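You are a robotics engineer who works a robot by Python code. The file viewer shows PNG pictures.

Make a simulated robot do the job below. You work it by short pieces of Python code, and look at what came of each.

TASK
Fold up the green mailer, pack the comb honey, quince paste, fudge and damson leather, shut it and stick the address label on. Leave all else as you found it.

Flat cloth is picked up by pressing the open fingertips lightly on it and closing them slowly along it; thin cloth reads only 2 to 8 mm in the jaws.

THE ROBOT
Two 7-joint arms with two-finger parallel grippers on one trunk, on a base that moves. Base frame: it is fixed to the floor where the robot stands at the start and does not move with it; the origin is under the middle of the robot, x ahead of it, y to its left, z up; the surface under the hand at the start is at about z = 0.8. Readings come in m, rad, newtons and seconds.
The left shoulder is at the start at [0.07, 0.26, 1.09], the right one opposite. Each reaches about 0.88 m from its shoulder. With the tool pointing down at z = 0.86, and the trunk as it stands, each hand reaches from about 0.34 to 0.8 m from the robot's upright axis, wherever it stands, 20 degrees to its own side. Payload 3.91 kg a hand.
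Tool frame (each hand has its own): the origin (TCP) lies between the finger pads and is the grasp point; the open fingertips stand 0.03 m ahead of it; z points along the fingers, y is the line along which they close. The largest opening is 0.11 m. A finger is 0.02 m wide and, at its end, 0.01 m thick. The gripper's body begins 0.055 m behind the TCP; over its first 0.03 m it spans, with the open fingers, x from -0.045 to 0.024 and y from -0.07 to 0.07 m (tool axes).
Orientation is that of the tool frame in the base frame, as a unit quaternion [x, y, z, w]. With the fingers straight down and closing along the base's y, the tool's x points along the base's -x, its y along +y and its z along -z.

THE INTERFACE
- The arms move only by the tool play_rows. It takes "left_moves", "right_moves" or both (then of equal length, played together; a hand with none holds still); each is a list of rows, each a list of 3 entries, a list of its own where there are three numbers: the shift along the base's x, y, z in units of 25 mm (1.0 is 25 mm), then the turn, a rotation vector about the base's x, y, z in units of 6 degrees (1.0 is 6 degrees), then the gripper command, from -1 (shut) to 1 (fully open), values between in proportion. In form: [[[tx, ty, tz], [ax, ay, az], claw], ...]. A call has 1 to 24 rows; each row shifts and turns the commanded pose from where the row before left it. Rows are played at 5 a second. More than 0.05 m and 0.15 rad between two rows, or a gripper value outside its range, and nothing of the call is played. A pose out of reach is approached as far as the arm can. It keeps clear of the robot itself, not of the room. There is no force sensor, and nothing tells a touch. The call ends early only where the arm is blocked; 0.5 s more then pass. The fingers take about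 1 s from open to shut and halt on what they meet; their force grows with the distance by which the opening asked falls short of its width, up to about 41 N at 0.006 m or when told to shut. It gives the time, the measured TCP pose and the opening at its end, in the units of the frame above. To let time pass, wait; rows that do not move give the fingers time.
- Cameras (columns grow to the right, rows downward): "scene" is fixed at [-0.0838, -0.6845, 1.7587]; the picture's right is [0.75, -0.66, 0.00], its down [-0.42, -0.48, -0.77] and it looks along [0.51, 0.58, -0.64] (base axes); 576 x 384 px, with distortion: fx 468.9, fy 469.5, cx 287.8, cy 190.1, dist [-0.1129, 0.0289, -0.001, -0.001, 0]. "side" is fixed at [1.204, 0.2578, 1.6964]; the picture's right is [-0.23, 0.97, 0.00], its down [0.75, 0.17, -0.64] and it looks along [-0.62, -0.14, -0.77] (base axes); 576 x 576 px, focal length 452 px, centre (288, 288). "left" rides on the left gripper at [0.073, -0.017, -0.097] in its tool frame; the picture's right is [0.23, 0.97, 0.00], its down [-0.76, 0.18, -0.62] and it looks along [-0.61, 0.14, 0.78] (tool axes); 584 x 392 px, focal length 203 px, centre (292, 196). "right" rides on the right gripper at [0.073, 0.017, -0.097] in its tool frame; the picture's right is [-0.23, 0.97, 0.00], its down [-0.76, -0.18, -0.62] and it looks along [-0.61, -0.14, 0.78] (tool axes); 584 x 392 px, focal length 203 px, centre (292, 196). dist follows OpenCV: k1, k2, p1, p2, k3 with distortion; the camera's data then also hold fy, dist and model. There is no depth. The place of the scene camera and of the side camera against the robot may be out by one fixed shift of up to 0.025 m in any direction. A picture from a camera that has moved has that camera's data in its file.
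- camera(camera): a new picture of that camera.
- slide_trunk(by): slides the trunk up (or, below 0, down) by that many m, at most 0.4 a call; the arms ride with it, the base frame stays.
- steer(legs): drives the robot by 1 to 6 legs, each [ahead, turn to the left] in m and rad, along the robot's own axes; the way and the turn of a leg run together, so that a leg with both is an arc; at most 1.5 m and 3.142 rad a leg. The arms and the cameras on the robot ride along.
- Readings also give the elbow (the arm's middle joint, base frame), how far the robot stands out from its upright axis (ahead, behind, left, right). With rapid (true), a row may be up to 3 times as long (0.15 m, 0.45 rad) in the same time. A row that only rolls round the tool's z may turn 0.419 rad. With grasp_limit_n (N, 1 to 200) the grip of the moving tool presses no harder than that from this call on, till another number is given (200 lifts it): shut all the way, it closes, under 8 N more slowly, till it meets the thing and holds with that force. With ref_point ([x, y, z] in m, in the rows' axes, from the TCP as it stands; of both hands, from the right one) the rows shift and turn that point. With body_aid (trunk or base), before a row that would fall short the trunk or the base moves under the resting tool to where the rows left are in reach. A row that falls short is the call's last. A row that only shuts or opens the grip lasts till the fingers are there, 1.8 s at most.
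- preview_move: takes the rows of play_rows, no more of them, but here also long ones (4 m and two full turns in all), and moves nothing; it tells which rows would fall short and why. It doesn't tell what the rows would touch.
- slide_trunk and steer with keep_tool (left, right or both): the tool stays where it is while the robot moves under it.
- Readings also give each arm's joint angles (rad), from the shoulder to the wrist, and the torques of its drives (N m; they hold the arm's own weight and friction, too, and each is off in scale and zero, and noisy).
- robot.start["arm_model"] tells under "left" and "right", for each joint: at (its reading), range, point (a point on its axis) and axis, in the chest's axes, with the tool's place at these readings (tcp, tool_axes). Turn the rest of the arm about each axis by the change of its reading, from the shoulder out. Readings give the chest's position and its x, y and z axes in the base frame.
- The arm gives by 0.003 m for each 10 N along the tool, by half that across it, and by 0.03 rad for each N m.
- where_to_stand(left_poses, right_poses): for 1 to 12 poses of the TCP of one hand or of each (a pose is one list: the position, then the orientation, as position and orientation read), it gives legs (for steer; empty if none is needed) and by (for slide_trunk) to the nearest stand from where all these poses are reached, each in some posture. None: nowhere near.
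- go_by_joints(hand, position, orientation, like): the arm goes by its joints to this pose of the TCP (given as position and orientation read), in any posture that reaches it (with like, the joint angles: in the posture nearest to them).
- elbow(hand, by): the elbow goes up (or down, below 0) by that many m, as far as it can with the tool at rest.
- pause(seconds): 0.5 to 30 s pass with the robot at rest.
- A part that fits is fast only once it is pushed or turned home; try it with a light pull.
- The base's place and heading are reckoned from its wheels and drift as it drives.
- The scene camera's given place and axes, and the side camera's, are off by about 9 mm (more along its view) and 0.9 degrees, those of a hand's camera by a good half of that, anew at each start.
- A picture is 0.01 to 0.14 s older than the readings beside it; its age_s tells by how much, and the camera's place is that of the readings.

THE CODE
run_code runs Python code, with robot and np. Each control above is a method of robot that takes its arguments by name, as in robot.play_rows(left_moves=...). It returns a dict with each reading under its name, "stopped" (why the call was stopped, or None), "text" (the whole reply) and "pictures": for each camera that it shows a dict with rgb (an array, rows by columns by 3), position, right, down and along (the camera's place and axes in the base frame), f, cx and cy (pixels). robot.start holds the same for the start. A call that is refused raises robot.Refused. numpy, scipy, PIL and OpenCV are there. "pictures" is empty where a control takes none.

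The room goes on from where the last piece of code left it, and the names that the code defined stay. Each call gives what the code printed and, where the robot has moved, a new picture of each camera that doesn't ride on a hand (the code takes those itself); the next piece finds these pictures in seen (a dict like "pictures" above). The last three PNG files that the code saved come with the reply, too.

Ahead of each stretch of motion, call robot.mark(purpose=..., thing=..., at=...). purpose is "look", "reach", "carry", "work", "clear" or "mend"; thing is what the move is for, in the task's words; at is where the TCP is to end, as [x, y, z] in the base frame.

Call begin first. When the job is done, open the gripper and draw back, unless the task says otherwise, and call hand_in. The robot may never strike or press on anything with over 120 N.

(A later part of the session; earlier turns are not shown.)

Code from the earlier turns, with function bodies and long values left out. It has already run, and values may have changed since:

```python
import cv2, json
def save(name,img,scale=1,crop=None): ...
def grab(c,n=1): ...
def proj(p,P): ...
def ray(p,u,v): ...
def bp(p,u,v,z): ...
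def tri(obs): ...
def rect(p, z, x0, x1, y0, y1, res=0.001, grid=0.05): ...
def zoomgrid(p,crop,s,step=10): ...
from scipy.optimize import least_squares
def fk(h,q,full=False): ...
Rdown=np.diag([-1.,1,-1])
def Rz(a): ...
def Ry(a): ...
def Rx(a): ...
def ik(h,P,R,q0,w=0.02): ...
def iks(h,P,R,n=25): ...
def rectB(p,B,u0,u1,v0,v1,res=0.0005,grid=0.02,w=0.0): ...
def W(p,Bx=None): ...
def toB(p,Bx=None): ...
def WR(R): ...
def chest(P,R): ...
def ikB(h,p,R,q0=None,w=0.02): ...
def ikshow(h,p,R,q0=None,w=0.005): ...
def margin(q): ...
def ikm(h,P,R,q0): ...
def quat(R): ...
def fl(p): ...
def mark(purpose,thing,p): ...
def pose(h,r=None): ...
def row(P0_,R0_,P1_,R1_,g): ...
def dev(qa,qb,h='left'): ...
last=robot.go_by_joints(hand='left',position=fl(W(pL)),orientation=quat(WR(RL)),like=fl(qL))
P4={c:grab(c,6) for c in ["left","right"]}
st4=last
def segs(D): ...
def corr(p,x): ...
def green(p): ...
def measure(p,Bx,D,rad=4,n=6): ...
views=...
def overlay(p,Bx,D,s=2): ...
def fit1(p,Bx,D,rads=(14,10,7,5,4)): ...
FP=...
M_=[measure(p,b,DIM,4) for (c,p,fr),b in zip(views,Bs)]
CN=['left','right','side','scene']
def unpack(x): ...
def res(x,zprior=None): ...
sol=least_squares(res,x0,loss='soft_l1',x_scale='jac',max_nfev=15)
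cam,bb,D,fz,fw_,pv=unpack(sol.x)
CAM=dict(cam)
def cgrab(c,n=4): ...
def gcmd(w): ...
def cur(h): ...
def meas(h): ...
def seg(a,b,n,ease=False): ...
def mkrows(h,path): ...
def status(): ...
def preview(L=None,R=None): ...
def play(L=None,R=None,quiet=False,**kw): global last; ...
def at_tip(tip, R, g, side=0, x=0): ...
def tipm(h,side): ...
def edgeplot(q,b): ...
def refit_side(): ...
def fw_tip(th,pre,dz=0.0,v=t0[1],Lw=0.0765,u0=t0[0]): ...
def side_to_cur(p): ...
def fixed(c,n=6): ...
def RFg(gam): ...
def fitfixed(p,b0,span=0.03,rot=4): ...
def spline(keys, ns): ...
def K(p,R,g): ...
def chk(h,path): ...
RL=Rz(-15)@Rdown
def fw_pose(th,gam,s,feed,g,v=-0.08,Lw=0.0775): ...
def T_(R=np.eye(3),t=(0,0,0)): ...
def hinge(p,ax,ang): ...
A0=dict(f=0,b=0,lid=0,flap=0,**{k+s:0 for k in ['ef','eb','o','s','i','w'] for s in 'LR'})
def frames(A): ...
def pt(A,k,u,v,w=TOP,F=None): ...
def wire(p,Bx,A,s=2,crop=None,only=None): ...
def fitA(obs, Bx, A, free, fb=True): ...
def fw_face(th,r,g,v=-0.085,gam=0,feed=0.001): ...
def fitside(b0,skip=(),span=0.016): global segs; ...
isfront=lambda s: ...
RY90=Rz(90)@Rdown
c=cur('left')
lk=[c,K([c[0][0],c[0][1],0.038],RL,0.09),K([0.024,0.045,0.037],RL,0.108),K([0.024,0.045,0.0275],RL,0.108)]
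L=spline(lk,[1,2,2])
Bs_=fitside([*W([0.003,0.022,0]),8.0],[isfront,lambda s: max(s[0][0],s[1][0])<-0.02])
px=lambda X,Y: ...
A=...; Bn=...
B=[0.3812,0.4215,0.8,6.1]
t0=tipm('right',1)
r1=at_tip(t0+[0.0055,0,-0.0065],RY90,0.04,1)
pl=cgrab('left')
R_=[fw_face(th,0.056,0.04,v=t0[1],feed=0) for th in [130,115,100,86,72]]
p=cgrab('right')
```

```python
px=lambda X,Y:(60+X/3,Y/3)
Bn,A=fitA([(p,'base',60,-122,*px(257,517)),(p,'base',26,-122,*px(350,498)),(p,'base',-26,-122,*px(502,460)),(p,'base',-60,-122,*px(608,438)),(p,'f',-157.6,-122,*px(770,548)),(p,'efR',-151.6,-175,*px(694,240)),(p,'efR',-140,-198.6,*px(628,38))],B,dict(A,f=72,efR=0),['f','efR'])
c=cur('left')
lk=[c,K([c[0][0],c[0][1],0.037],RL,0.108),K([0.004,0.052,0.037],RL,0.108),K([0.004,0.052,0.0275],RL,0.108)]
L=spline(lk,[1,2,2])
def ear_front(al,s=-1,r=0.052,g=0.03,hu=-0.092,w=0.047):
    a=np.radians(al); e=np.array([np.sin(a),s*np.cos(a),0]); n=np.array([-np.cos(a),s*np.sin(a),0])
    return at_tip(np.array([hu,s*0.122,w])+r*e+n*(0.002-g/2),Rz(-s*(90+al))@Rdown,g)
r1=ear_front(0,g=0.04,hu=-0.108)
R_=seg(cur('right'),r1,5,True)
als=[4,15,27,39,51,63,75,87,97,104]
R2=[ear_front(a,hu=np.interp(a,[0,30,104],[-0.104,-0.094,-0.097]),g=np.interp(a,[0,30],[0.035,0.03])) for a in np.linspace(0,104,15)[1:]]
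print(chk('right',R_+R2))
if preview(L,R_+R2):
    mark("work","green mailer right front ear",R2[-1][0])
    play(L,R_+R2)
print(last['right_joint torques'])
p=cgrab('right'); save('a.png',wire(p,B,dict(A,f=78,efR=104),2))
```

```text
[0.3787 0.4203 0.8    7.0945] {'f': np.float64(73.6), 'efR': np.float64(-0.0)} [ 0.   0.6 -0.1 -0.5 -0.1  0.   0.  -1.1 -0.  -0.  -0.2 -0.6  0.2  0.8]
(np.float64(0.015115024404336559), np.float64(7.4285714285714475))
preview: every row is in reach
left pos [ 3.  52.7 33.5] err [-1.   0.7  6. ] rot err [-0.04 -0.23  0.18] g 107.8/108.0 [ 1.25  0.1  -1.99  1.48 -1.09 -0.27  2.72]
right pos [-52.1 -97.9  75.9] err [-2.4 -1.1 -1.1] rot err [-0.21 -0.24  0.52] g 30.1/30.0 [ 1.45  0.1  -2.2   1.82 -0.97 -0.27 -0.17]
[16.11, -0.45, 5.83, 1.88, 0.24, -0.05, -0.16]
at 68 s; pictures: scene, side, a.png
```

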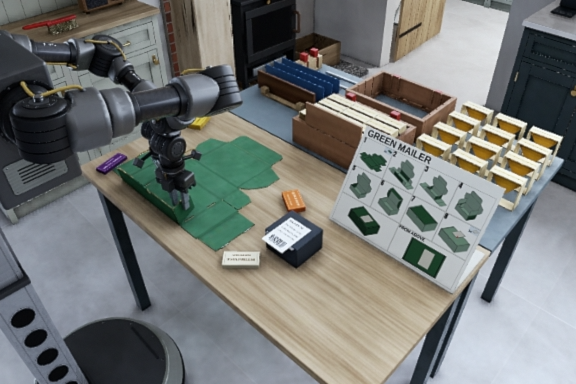

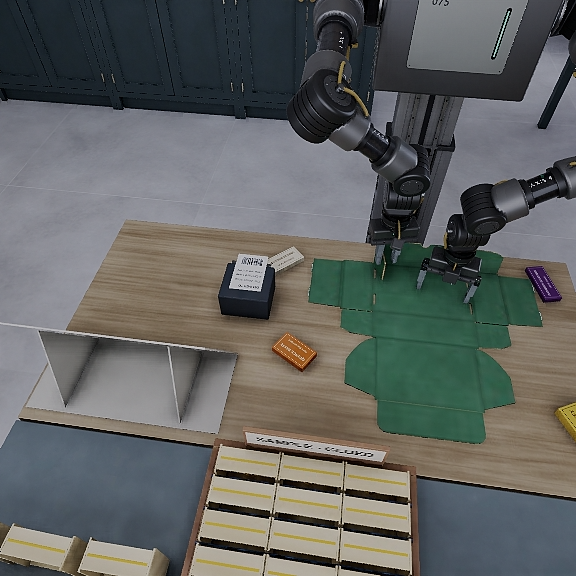

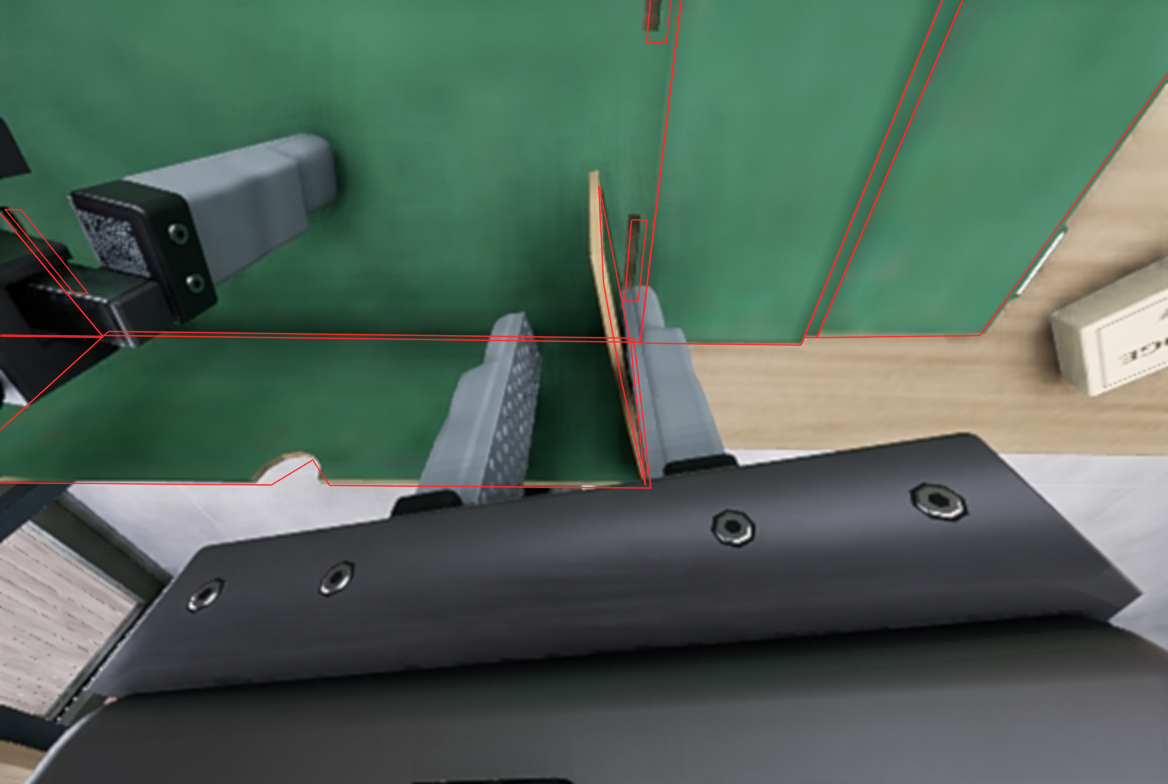

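```python
B=[0.3802,0.4212,0.8,6.3]
RY180=Rz(180)@Rdown
def RS(gam,s=-1): return Rx(-s*gam)@RY180   # outer finger low, hand leaning outward
G=0.09
c=cur('right')
rk=[c,K(c[0]+[0,-0.018,0.03],Rz(188)@Rdown,0.05),K([-0.035,-0.135,0.135],RS(1),0.07),K([0.06,-0.165,0.115],RS(3),G),at_tip([0.113,-0.208,0.012],RS(5),G,1),at_tip([0.113,-0.207,-0.002],RS(5),G,1)]
R_=spline(rk,[2,2,3,4,2])
print(chk('right',R_))
if preview(R=R_):
    mark("reach","green mailer right back ear",R_[-1][0])
    play(R=R_)
print(tipm('right',1),tipm('right',-1),last['right_joint torques'])
p=cgrab('right'); save('a.png',wire(p,B,dict(A,f=74,efR=72),2))
sd=fixed('side'); save('b.png',wire(sd,B,dict(A,f=74,efR=72),5,(300,225,540,350)))
```

```text
(np.float64(0.04158188913314417), np.float64(4.0310784796811365))
preview: every row is in reach
left pos [ 4.2 52.9 33.5] err [-1.   0.7  6. ] rot err [-0.06 -0.34  0.07] g 107.9/108.0 [ 1.25  0.1  -2.    1.46 -1.08 -0.28  2.71]
right pos [ 111.  -164.3   33.3] err [-2.   0.5  1.5] rot err [-0.65 -0.14  0.35] g 90.2/90.0 [ 1.36  0.17 -2.21  1.14 -0.8   0.11 -0.54]
[ 0.1114 -0.207  -0.    ] [ 0.1108 -0.117   0.0068] [16.23, -0.47, 3.89, 0.01, 0.4, 0.13, -0.15]
at 71 s; pictures: scene, side, a.png, b.png
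```

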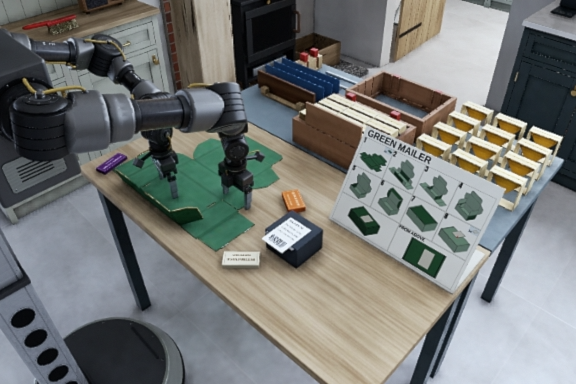

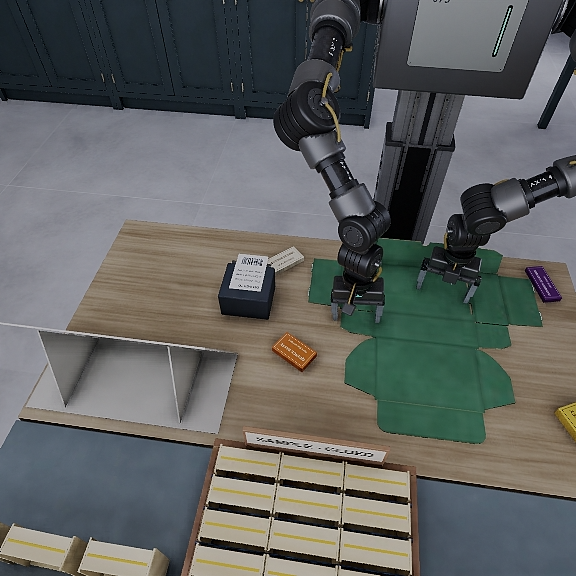

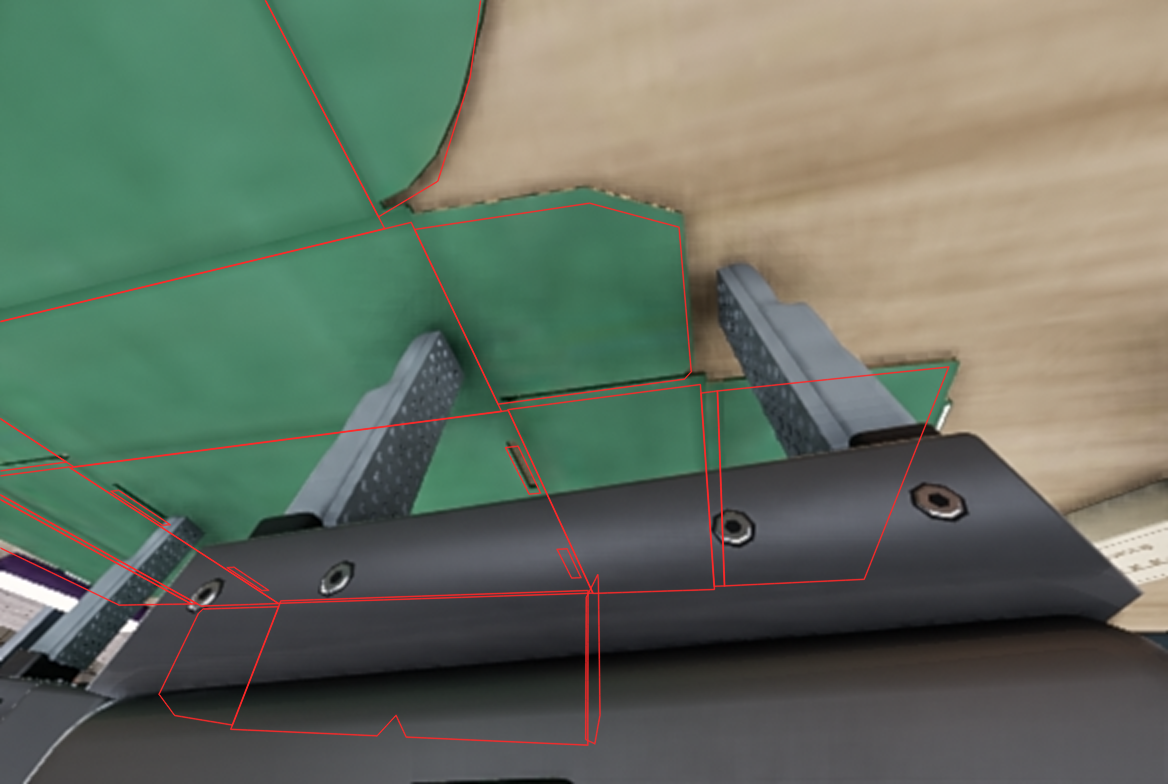

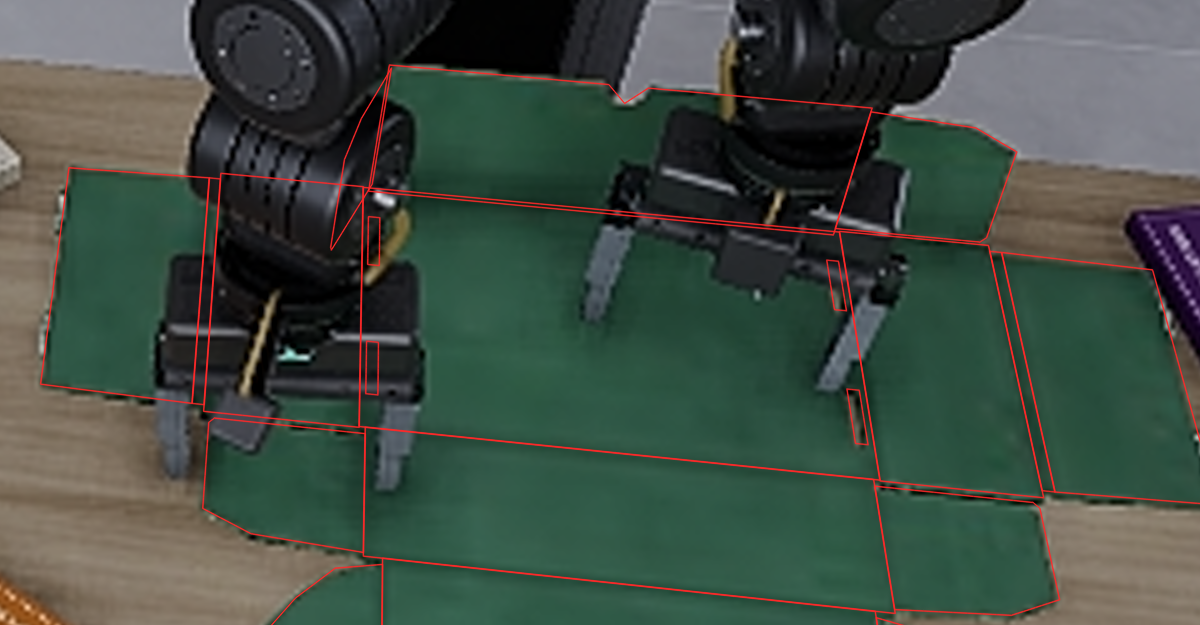

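```python
pE=p; stE=last
def eb_pose(al,pre,gam,g,s=0.0,u=0.115,Le=0.077):
    a=np.radians(al); gm=np.radians(gam)
    E=np.array([u,-0.122-Le*np.cos(a)+pre,Le*np.sin(a)])
    return at_tip(E+s*np.array([0,np.sin(gm),-np.cos(gm)]),RS(gam),g,1)
R_=[eb_pose(0,pre,5,G,0.002) for pre in (-0.003,0.002,0.004)]+[eb_pose(al,pre,5,G) for al,pre in [(0.5,0.0045),(4,0.0045),(10,0.004),(17,0.004),(24,0.0035),(30,0.003)]]
mark("work","green mailer right back ear",R_[-1][0])
play(R=R_)
print(tipm('right',1),tipm('right',-1),last['right_joint torques'])
p=cgrab('right'); save('a.png',wire(p,B,dict(A,f=74,efR=65,ebR=30),2))
```

```text
left pos [ 4.3 52.8 33.5] err [-0.9  0.7  6. ] rot err [-0.06 -0.34  0.18] g 108.1/108.0 [ 1.25  0.1  -2.    1.46 -1.08 -0.28  2.71]
right pos [ 114.2 -146.6   70.6] err [-0.8 -3.1 -1.7] rot err [-0.99 -0.11  0.12] g 90.7/90.0 [ 1.43  0.16 -2.17  1.22 -0.87  0.1  -0.48]
[ 0.1144 -0.1898  0.0375] [ 0.1142 -0.0993  0.0438] [18.52, -1.88, 6.99, 0.69, 1.73, 0.52, -0.26]
at 73 s; pictures: scene, side, a.png
```

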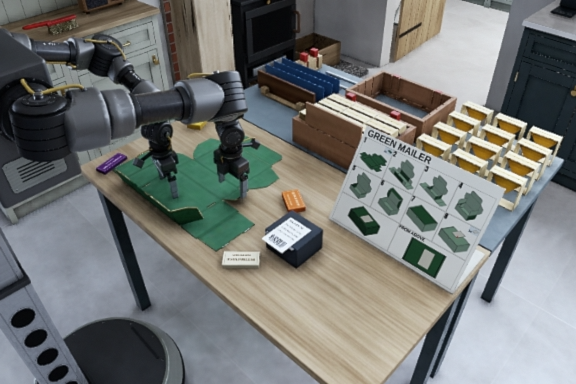

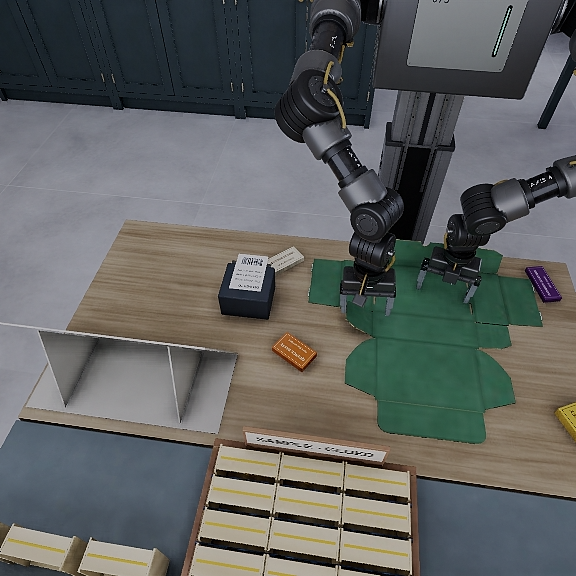

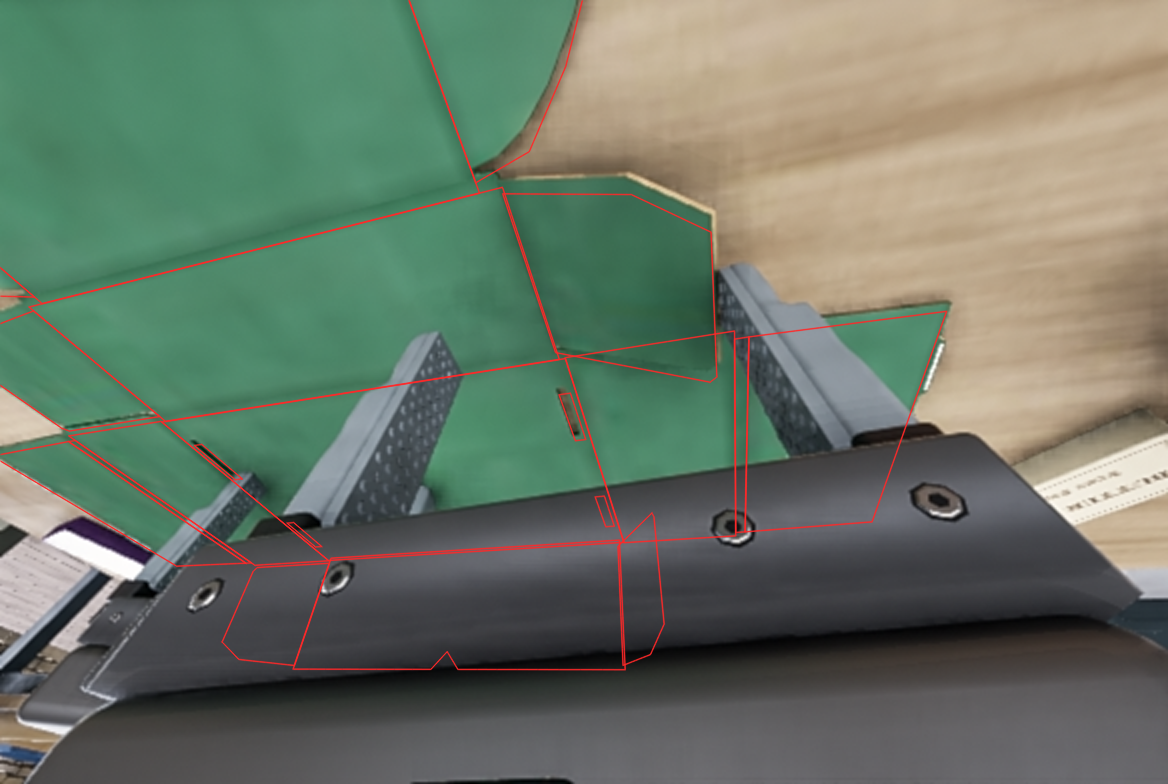

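```python
sc=fixed('scene',12)
save('a.png',np.hstack([wire(sc,B,dict(A,f=74,efR=a,ebR=30),6,(160,180,225,245),only=['f','efR','oR']) for a in (55,65,75)]))
save('b.png',zoomgrid(sc,(160,180,225,245),12))
```

```text
at 73 s; pictures: a.png, b.png
```

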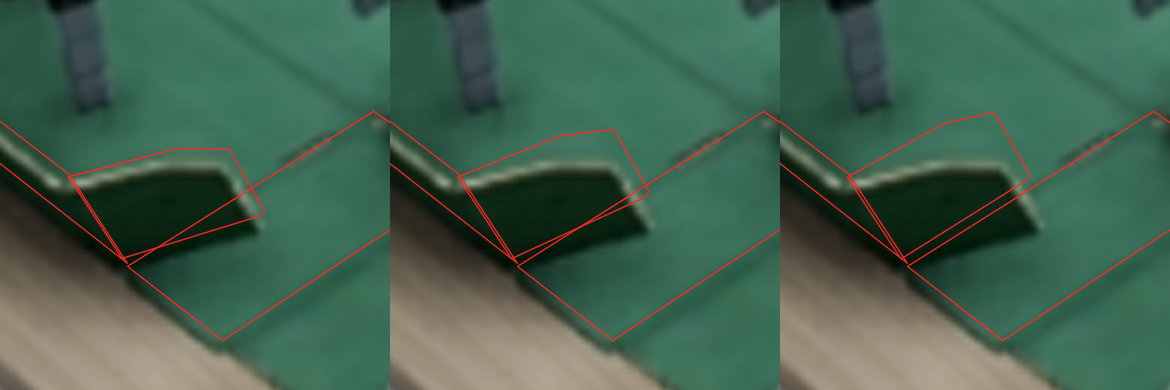

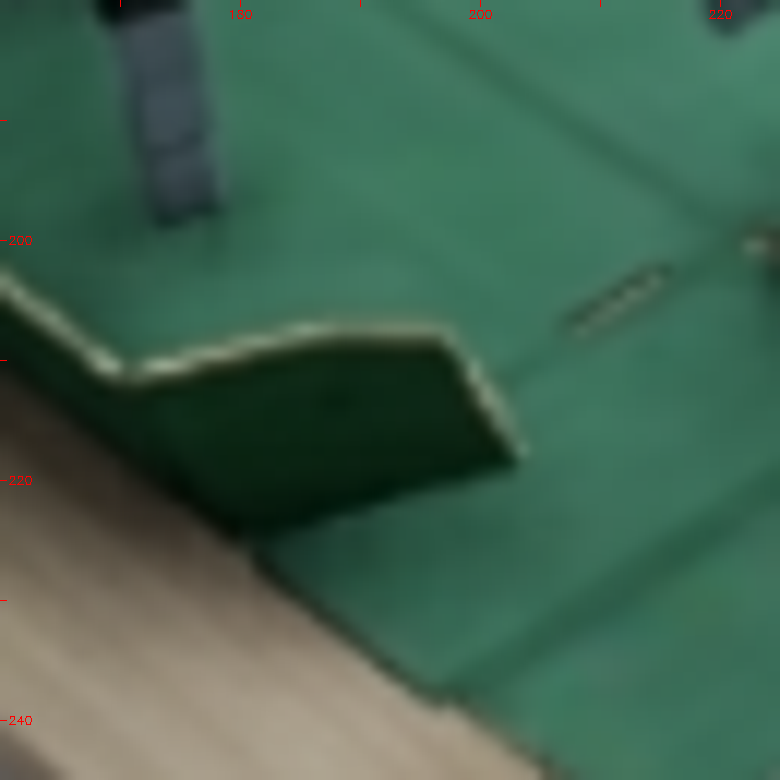

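```python
def eb_face(al,r,g,s=-1,u=0.117,gam=0,feed=0.001):
    a=np.radians(al)
    tip=[u,s*(0.122+r*np.cos(a)+0.0015*np.sin(a)-feed),0.001+r*np.sin(a)-0.0015*np.cos(a)]
    return at_tip(tip,RS(gam,s),g,-s)
R_=[eb_pose(al,pre,gam,g,s) for al,pre,gam,g,s in [(38,0.002,5,0.085,0),(47,0.0015,5,0.08,0),(56,0.001,5,0.07,0.001),(65,0.0,4,0.06,0.005),(74,0,3,0.05,0.011),(83,0,2,0.04,0.016)]]
R_+=[eb_face(al,0.058,0.04) for al in [93,104,115,125,132,133]]
print(chk('right',R_))
if preview(R=R_):
    mark("work","green mailer right back ear",R_[-1][0])
    play(R=R_)
print(tipm('right',1),last['right_joint torques'])
p=cgrab('right'); save('a.png',wire(p,B,dict(A,f=74,efR=52,ebR=133),2))
```

```text
(np.float64(0.012758998164264216), np.float64(2.0))
preview: every row is in reach
left pos [ 4.2 52.6 33.5] err [-1.   0.4  6. ] rot err [-0.06 -0.34  0.18] g 108.1/108.0 [ 1.25  0.1  -2.    1.47 -1.08 -0.28  2.71]
right pos [116.  -62.9  72.9] err [-1.  -0.4 -1.5] rot err [0.   0.   0.01] g 39.9/40.0 [ 1.41 -0.09 -2.2   1.02 -0.96  0.17 -0.39]
[ 0.116  -0.0829  0.0429] [18.59, -0.64, 4.54, -0.29, -0.01, -0.07, -0.14]
at 76 s; pictures: scene, side, a.png
```

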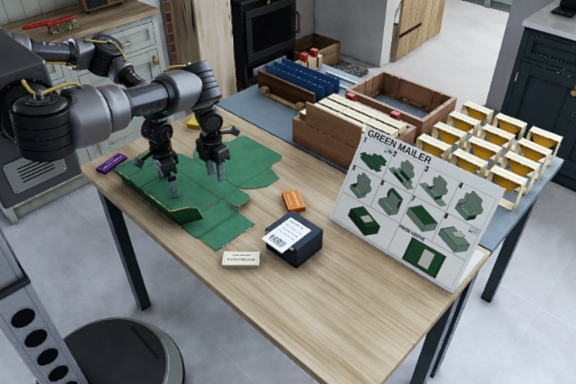

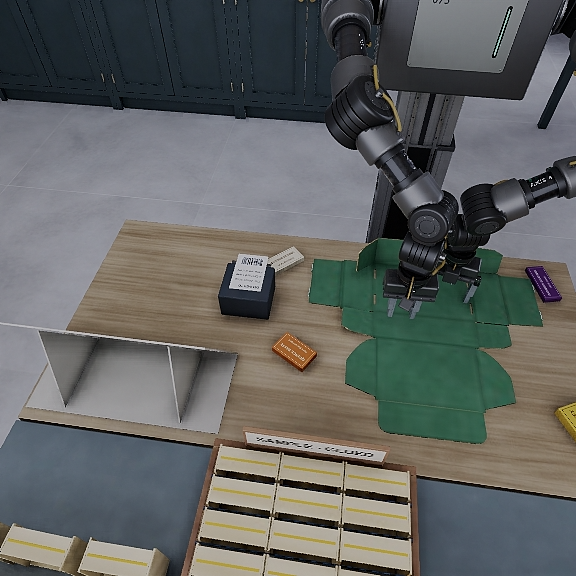

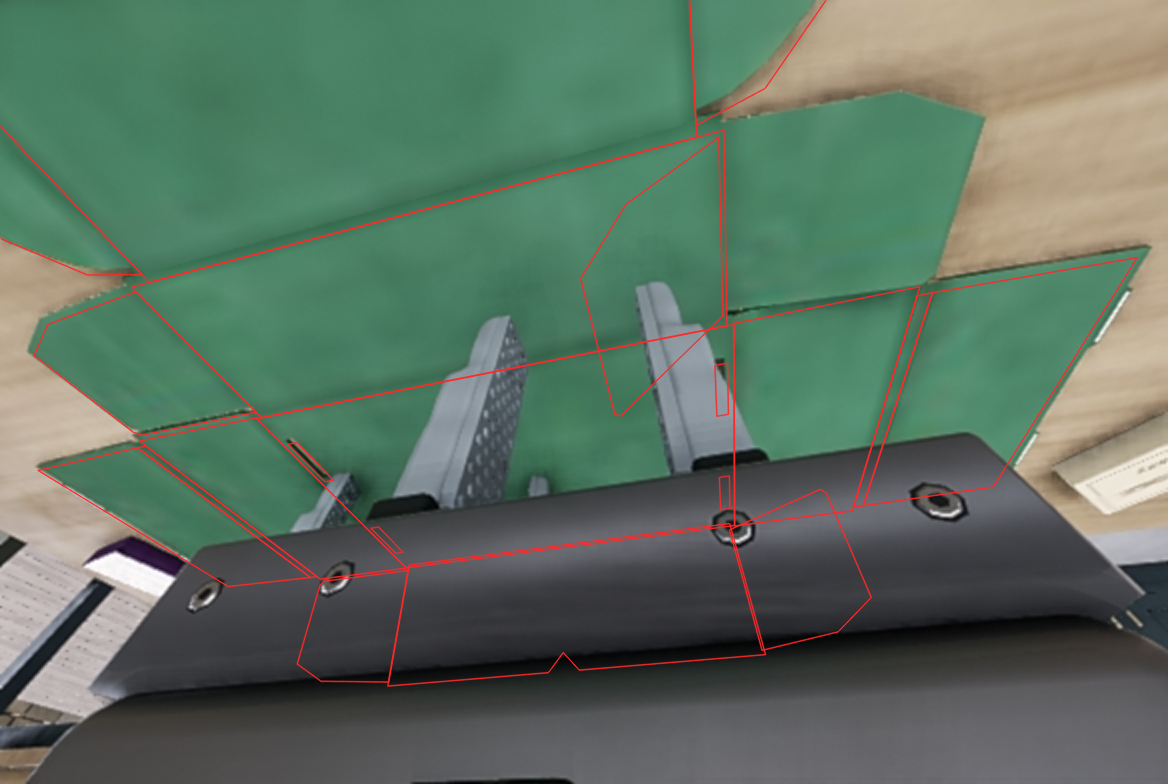

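```python
def uncorr(q,x):
    A2=np.array([q['right'],q['down'],q['along']]).T; A_=A2@cv2.Rodrigues(np.array(x[3:6],float))[0].T
    o=dict(q); o['position']=q['position']-A_@np.array(x[:3]); o['right'],o['down'],o['along']=A_.T; return o
def flt(m,skip):
    S=segs(D); return np.array([r for r in m if not any(f(S[int(r[0])]) for f in skip)])
isebR=lambda s: min(s[0][0],s[1][0])>0.08 and max(s[0][0],s[1][0])<0.157 and s[0][1]<-0.125
isfr=lambda s: max(s[0][0],s[1][0])<-0.08
sdr=grab('side',8); plr=grab('left',4)
Bq=[0.382,0.4212,0.8015,6.3]
new=[('right',uncorr(p,CAM['right']),2,[isfr,isebR]),('right',uncorr(pE,CAM['right']),3,[isfr]),('left',plr,2,[isfr,isebR]),('side',sdr,4,[isfr,isebR])]
def toStart(b,b0_,b1_):
    d=Rz(b0_[3]-b1_[3])@(np.array(b[:3])-np.array(b1_[:3])); return [b0_[0]+d[0],b0_[1]+d[1],b0_[2],b0_[3]+b[3]-b1_[3]]
Mn=[]
for c,q,fr,sk in new:
    bq=toStart(Bq,bb[0],bb[1]) if c=='side' else Bq
    qq=corr(q,CAM[c]); m=flt(measure(qq,bq,D,7 if c!='side' else 4,n=8),sk); Mn.append(m); print(c,len(m))
V_=[(c,q,fr) for c,q,fr in views]+[(c,q,fr) for c,q,fr,_ in new]; MM=M_+Mn
S_=segs(D); XX=[np.array([[*(S_[int(i)][0]+(S_[int(i)][1]-S_[int(i)][0])*t),0] for i,t in m[:,:2]]) for m in MM]
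def res2(x):
    cam={c:x[6*i:6*i+6] for i,c in enumerate(CN)}; z=x[24]; sc=x[31]
    b=[[x[25],x[26],z,x[27]],[x[28],x[29],z,x[30]],[x[34],x[35],z,x[36]],[x[34]+x[37],x[35]+x[38],z,x[36]+x[39]]]; b.append(toStart(b[2],b[0],b[1]))
    pv=x[40:].reshape(-1,6); r=[]
    for (c,q,fr),m,X,e in zip(V_,MM,XX,pv):
        r.append(((proj(corr(q,cam[c]+e),W(X*sc,b[fr]))-m[:,2:4])*m[:,4:6]).sum(1)/0.7); r.append(e/np.array([8e-4]*3+[3e-3]*3))
    for h in ['left','right']:
        P,R=pose(h,st4); q=corr(P4[h],cam[h])
        r.append((proj(q,np.array([P+R@np.array([xx,y,x[32]]) for y in (-0.055,0.055) for xx in (x[33],-x[33])]))-FP[h]).ravel()/0.7); r.append(cam[h]/np.array([.004]*3+[.007]*3))
    for c in ['side','scene']: r.append(cam[c]/np.array([.015]*3+[.012]*3))
    r.append([(x[32]-0.03)/0.001,(x[33]-0.01)/0.001,(z-0.8025)/0.001,x[37]/0.001,x[38]/0.001,x[39]/0.3])
    return np.concatenate(r)
x0=np.r_[sol.x[:31],1,0.031,0.01,0.382,0.4212,6.3,0,0,0,np.zeros(6*len(V_))]
sol2=least_squares(res2,x0,loss='soft_l1',x_scale='jac',max_nfev=12)
print(sol2.x[:24].reshape(4,6),sol2.x[24:40],np.std(sol2.fun)); print(sol2.x[40:].reshape(-1,6)[-6:])
```

```text
right 59
right 32
left 24
side 153
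[[ 0.001   0.0022 -0.0007 -0.0021  0.0003 -0.0065]
 [ 0.0023 -0.0002  0.0096 -0.0041 -0.0047  0.0031]
 [-0.0052 -0.0061  0.0048  0.0036 -0.0018  0.0015]
 [ 0.0046 -0.0034 -0.0169  0.0035  0.0009  0.0074]] [ 0.801   0.4649  0.3996  3.4559  0.4379  0.407   4.2118  0.9998  0.032   0.0098  0.3822  0.4213  6.4147  0.0005 -0.0003 -0.1626] 0.4351028344820889
[[-0.      0.0001 -0.0014 -0.0006 -0.0016 -0.001 ]
 [ 0.0018  0.0001 -0.     -0.0034  0.0033 -0.0005]
 [-0.0004  0.0004  0.0019 -0.0001 -0.0015  0.0005]
 [-0.0002  0.      0.0006 -0.0007 -0.0017 -0.006 ]
 [-0.0004  0.0004  0.0001 -0.0011 -0.0019 -0.0022]
 [-0.0007  0.0002 -0.0005 -0.0009 -0.0007  0.0002]]
at 76 s; pictures: none, as the robot has not moved
```

```python
CAM={c:sol2.x[6*i:6*i+6] for i,c in enumerate(CN)}
REF=([0.4649,0.3996,0.8,3.4559],[0.4379,0.407,0.8,4.2118])
ZT=0.798; TIP=0.032; TOP=0.003; HZ=0.0015
B=[0.3822,0.4213,ZT,6.4]
def pt(A,k,u,v,w=TOP,F=None):
    F=frames(A) if F is None else F
    return (F[k]@np.array([u/1e3,v/1e3,w,1]))[:3]
def fitA(obs,Bx,A,free,fb=True):
    def un(x):
        b=[Bx[0]+x[0],Bx[1]+x[1],ZT,Bx[3]+x[2]] if fb else Bx; a=dict(A); a.update(zip(free,x[3:])); return b,a
    def f(x):
        b,a=un(x); F=frames(a)
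        return np.r_[np.concatenate([proj(o[0],W(pt(a,o[1],o[2],o[3],*o[6:],F=F),b))-o[4:6] for o in obs]),x[:3]/[0.02,0.02,5]]
    s=least_squares(f,np.r_[0,0,0,[A[k] for k in free]].astype(float),x_scale=np.r_[.01,.01,1,np.ones(len(free))*5])
    b,a=un(s.x); print(np.round(b,4),{k:round(float(a[k]),1) for k in free},np.round(s.fun[:-3],1)); return [float(x) for x in b],a
def fitside(b0,skip=(),span=0.016):
    global segs
    sd=fixed('side'); s_all=segs
    segs=lambda D_:[s for s in s_all(D_) if not any(f(s) for f in skip)]
    try: o=fitfixed(sd,b0,span,3)
    finally: segs=s_all
    print(o); return [float(o[0][0]),float(o[0][1]),ZT,float(o[0][3])]
p=cgrab('right')
A=dict(A0,f=74,efR=52,ebR=9)
_,A=fitA([(p,'ebR',140,-198.6,492,58.5),(p,'ebR',151.6,-175,452,45.5)],B,A,['ebR'],fb=False)
a0=A['ebR']
def eb_pose(al,pre,gam,g,s=0.0,sg=-1,u=0.114,Le=0.0767):
    a=np.radians(al); gm=np.radians(gam)
    E=np.array([u,sg*(0.122+Le*np.cos(a)+0.0015*np.sin(a)-pre),0.0015+Le*np.sin(a)-0.0015*np.cos(a)])
    return at_tip(E+s*np.array([0,-sg*np.sin(gm),-np.cos(gm)]),RS(gam,sg),g,-sg)
def eb_face(al,r,g,s=-1,u=0.116,gam=0,feed=0.001):
    a=np.radians(al)
    tip=[u,s*(0.122+r*np.cos(a)+0.0015*np.sin(a)-feed),0.0015+r*np.sin(a)-0.0015*np.cos(a)]
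    return at_tip(tip,RS(gam,s),g,-s)
G=0.07; s0=0.0767*np.sin(np.radians(a0))-0.0015
rk=[cur('right'),at_tip([0.114,-0.20,0.035],RS(10),G,1),eb_pose(a0,-0.009,10,G,s0*0.3),eb_pose(a0,-0.007,10,G,s0)]
R_=spline(rk,[5,2,2])
mark("mend","green mailer right back ear",R_[-1][0])
if preview(R=R_): play(R=R_)
print(tipm('right',1),tipm('right',-1))
p=cgrab('right'); save('a.png',wire(p,B,A,3,(150,40,500,260)))
```

```text
[0.3822 0.4213 0.798  6.4   ] {'ebR': 8.1} [-0.6  1.6 -0.2  2.6]
preview: every row is in reach
left pos [ 2.3 52.7 35.5] err [-1.   0.4  6. ] rot err [-0.2  -0.43  0.3 ] g 108.1/108.0 [ 1.25  0.1  -2.    1.47 -1.08 -0.28  2.71]
right pos [ 113.4 -175.7   39.2] err [-0.6 -1.1 -0. ] rot err [-0.58 -0.06 -0.08] g 69.6/70.0 [ 1.36  0.25 -2.17  1.16 -0.75  0.14 -0.6 ]
[ 0.1134 -0.2048  0.0019] [ 0.1135 -0.1362  0.0133]
at 78 s; pictures: scene, side, a.png
```

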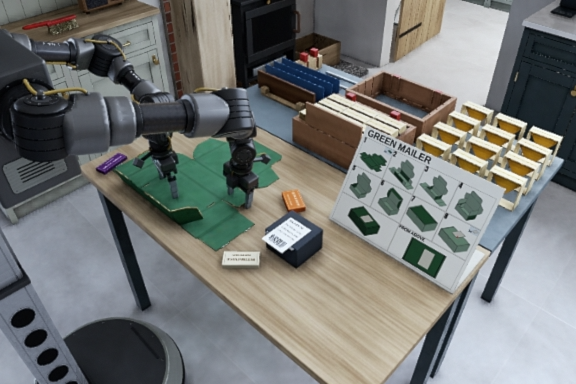

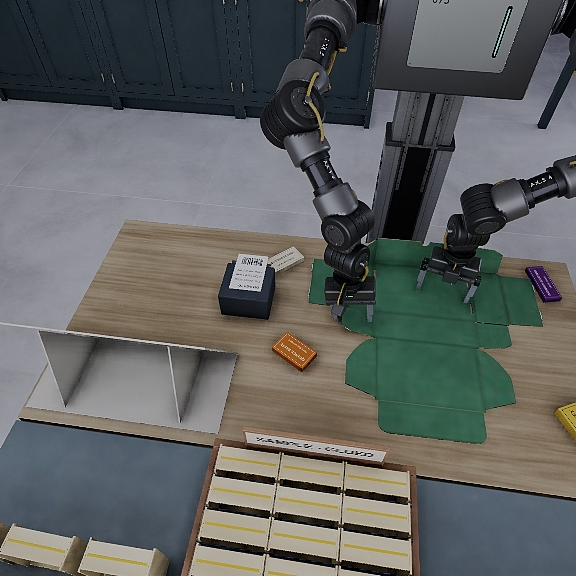

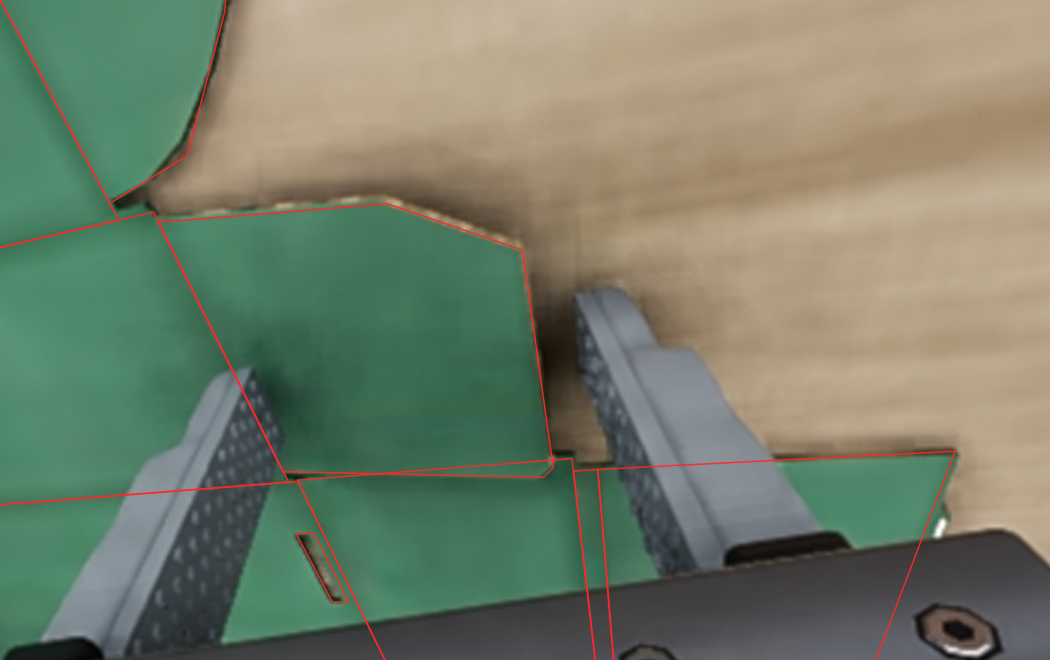

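```python
R_=[eb_pose(a0,0.0,10,G,s0),eb_pose(a0+2,0.003,10,G,s0)]+[eb_pose(al,pre,gam,G,s) for al,pre,gam,s in [(17,0.003,10,s0),(26,0.003,10,s0),(35,0.003,10,s0),(44,0.003,10,s0),(53,0.003,10,0.011),(62,0.002,9,0.013),(72,0.002,7,0.016),(83,0.001,4,0.018)]]
R_+=[eb_face(al,0.058,G) for al in [94,105,116,126,132,133]]
print(chk('right',R_))
if preview(R=R_):
    mark("work","green mailer right back ear",R_[-1][0])
    play(R=R_)
print(tipm('right',1),last['right_joint torques'])
p=cgrab('right'); save('a.png',wire(p,B,dict(A,ebR=133),2))
```

```text
(np.float64(0.014779790658231463), np.float64(4.0))
preview: every row is in reach
left pos [ 2.3 52.7 35.5] err [-1.   0.4  6. ] rot err [-0.06 -0.34  0.07] g 108.1/108.0 [ 1.25  0.1  -2.    1.47 -1.08 -0.28  2.71]
right pos [115.8 -47.5  74.8] err [-0.2  0.  -2.1] rot err [0.   0.   0.02] g 69.6/70.0 [ 1.4  -0.13 -2.19  0.97 -0.98  0.18 -0.4 ]
[ 0.1158 -0.0823  0.0428] [18.18, -1.36, 4.42, -0.71, 0.16, 0.1, -0.26]
at 82 s; pictures: scene, side, a.png
```

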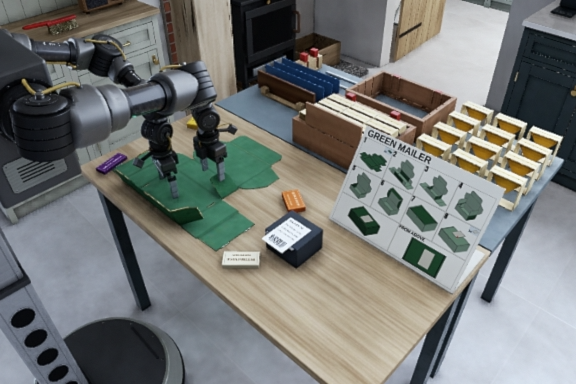

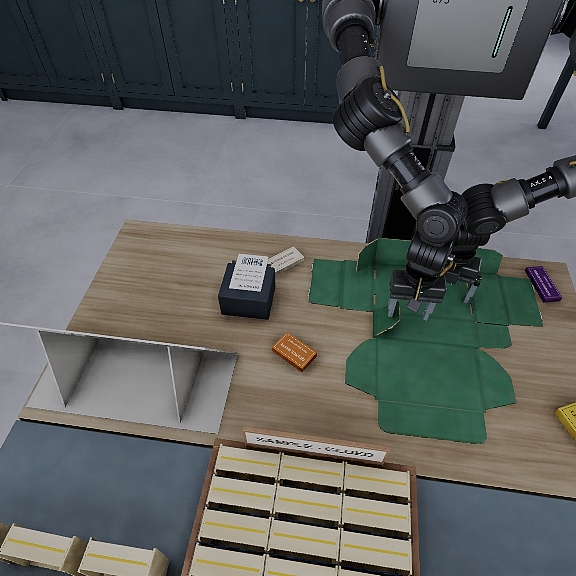

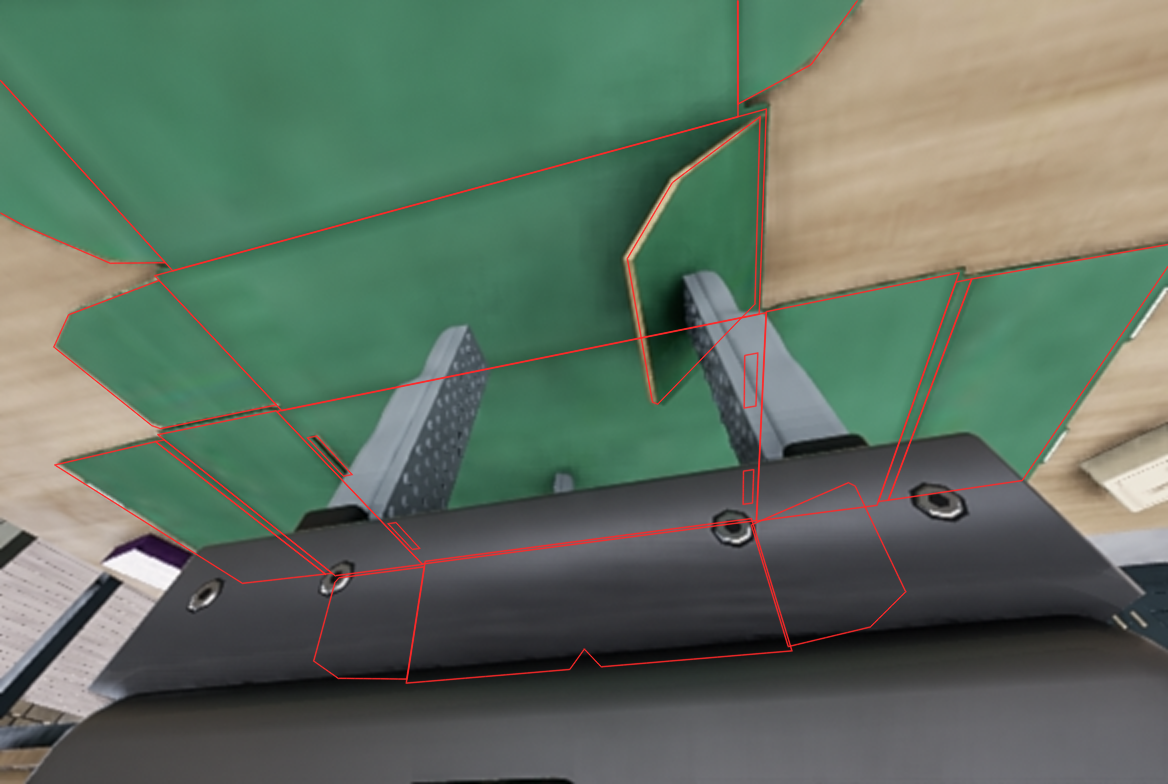

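```python
def rod_front(al,s=-1,r=0.058,hu=-0.098,w=0.05,R=RY180):
    a=np.radians(al); e=np.array([np.sin(a),s*np.cos(a),0]); n=np.array([-np.cos(a),s*np.sin(a),0])
    off=0.0015+0.01*(abs(np.sin(a))+abs(np.cos(a)))
    return at_tip(np.array([hu,s*0.122,w])+r*e+n*off,R,0.0)
rk=[cur('right'),at_tip([0.10,-0.125,0.052],RY180,0.065,1),at_tip([0.05,-0.165,0.055],RY180,0.03,1),at_tip([-0.005,-0.198,0.052],RY180,0.0),rod_front(42)]
R_=spline(rk,[2,2,3,2])+[rod_front(a,hu=np.interp(a,[50,100,140],[-0.097,-0.099,-0.107])) for a in [54,68,82,96,110,122,132,137]]
print(chk('right',R_))
if preview(R=R_):
    mark("work","green mailer right front ear",R_[-1][0])
    play(R=R_)
print(tipm('right',1),last['right_joint torques'])
p=cgrab('right'); save('a.png',wire(p,B,dict(A,f=65,ebR=71,efR=133),2))
sd=fixed('side'); save('b.png',wire(sd,B,dict(A,f=65,ebR=71,efR=133),5,(300,225,540,350)))
```

```text
(np.float64(0.04024640648726993), np.float64(3.9509165094681154e-16))
preview: every row is in reach
left pos [ 2.4 52.7 35.5] err [-0.9  0.4  6. ] rot err [-0.16 -0.2   0.07] g 108.1/108.0 [ 1.25  0.1  -2.    1.47 -1.08 -0.28  2.72]
right pos [-55.1 -90.4  79.7] err [ 0.3 -0.2 -2.3] rot err [-0.11  0.01  0.14] g 0.0/0.0 [ 1.4   0.12 -2.12  1.81 -1.06 -0.29  0.06]
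[-0.0551 -0.0905  0.0477] [15.2, -0.85, 5.7, 2.06, 0.25, 0.0, -0.23]
at 86 s; pictures: scene, side, a.png, b.png
```

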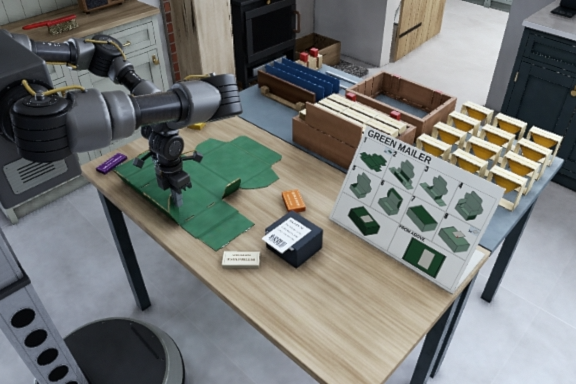

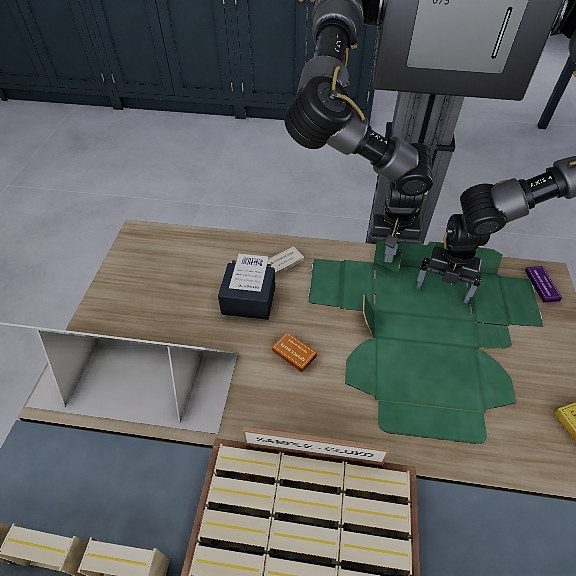

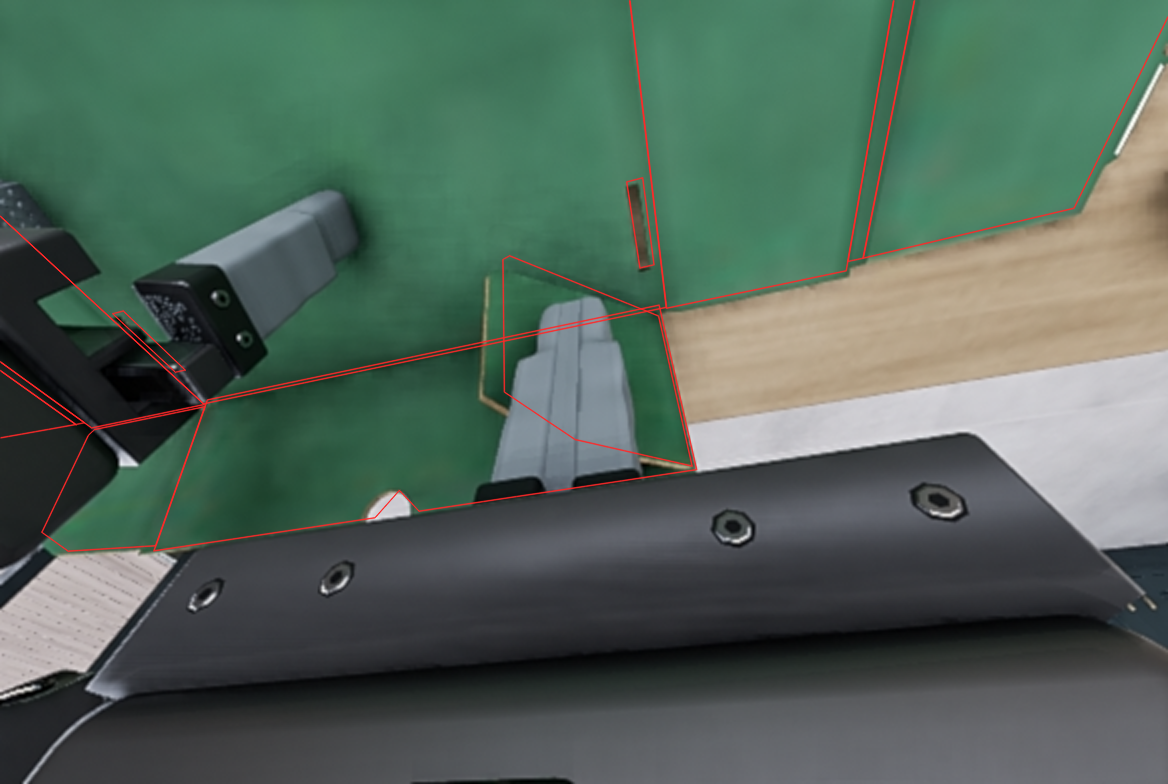

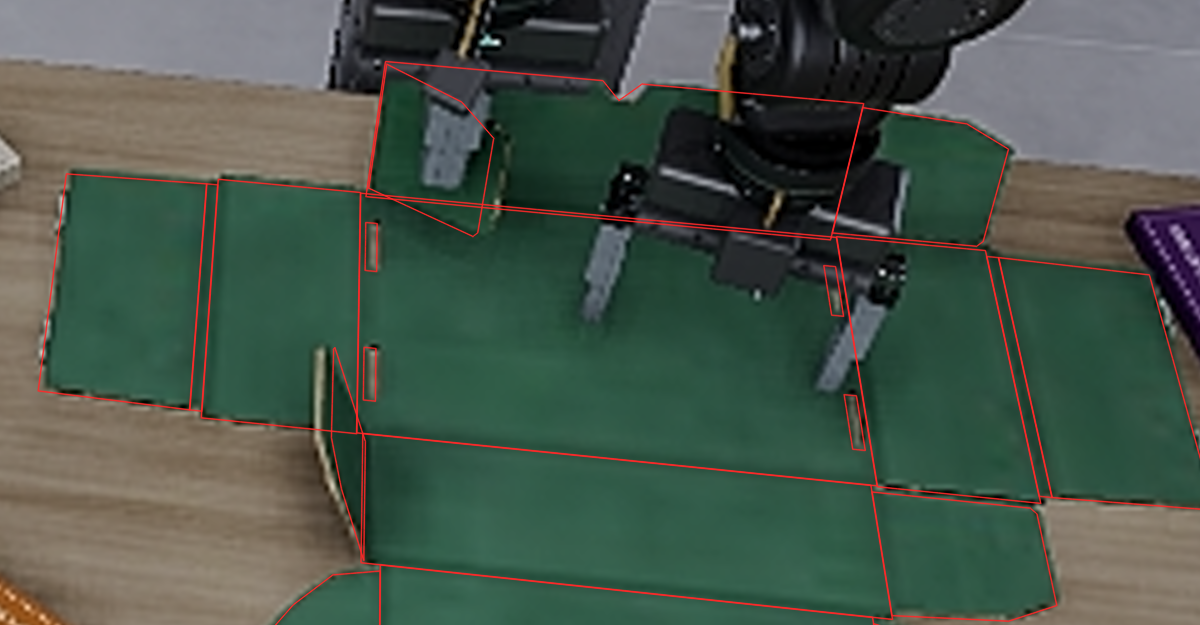

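```python
RM90=Rz(-90)@Rdown
c=cur('left')
lk=[c,K(c[0]+[0,0.015,0.025],Rz(-22)@Rdown,0.09),K([-0.005,0.14,0.095],Rz(-55)@Rdown,0.03),K([-0.05,0.195,0.125],Rz(-80)@Rdown,0.0),K([-0.105,0.195,0.125],RM90,0.0),K([-0.122,0.185,0.09],RM90,0.0)]
L=spline(lk,[2,4,3,2,2])
c=cur('right')
rk=[c,K([-0.038,-0.085,0.083],RY180,0.0),K([-0.008,-0.072,0.075],RY180,0.01),K([-0.012,-0.035,0.05],RY180,0.10),K([-0.015,-0.03,0.038],RY180,0.10),K([-0.015,-0.03,0.0295],RY180,0.10)]
R_=spline(rk,[2,2,4,2,2])
als=[0,12,26,40,54,68,82,96,110,122,131,134]
L2=[rod_front(a,s=1,hu=np.interp(a,[0,30,60,100,140],[-0.102,-0.092,-0.094,-0.099,-0.107]),R=RM90) for a in als]
print(chk('left',L+L2),chk('right',R_))
if preview(L+L2,R_):
    mark("reach","green mailer left front ear",L[-1][0])
    play(L,R_)
pl=cgrab('left'); save('a.png',wire(pl,B,dict(A,f=74,ebR=66,efR=70),2))
sd=fixed('side'); save('b.png',wire(sd,B,dict(A,f=74,ebR=66,efR=70),5,(300,225,540,350)))
```

```text
(np.float64(0.030359727151225015), np.float64(8.333333333333332)) (np.float64(0.018815898204681145), np.float64(3.9509165094681154e-16))
preview: every row is in reach
left pos [-123.2  186.6   90.4] err [-1.2  1.6  0.4] rot err [-0.18 -0.31  0.09] g 0.0/0.0 [ 1.36  0.41 -2.18  2.2  -1.09 -0.55  1.75]
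right pos [-14.9 -30.9  34.7] err [ 0.1 -0.9  5.2] rot err [0.01 0.11 0.14] g 99.8/100.0 [ 1.31 -0.06 -2.13  1.43 -1.   -0.18 -0.1 ]
at 89 s; pictures: scene, side, a.png, b.png
```

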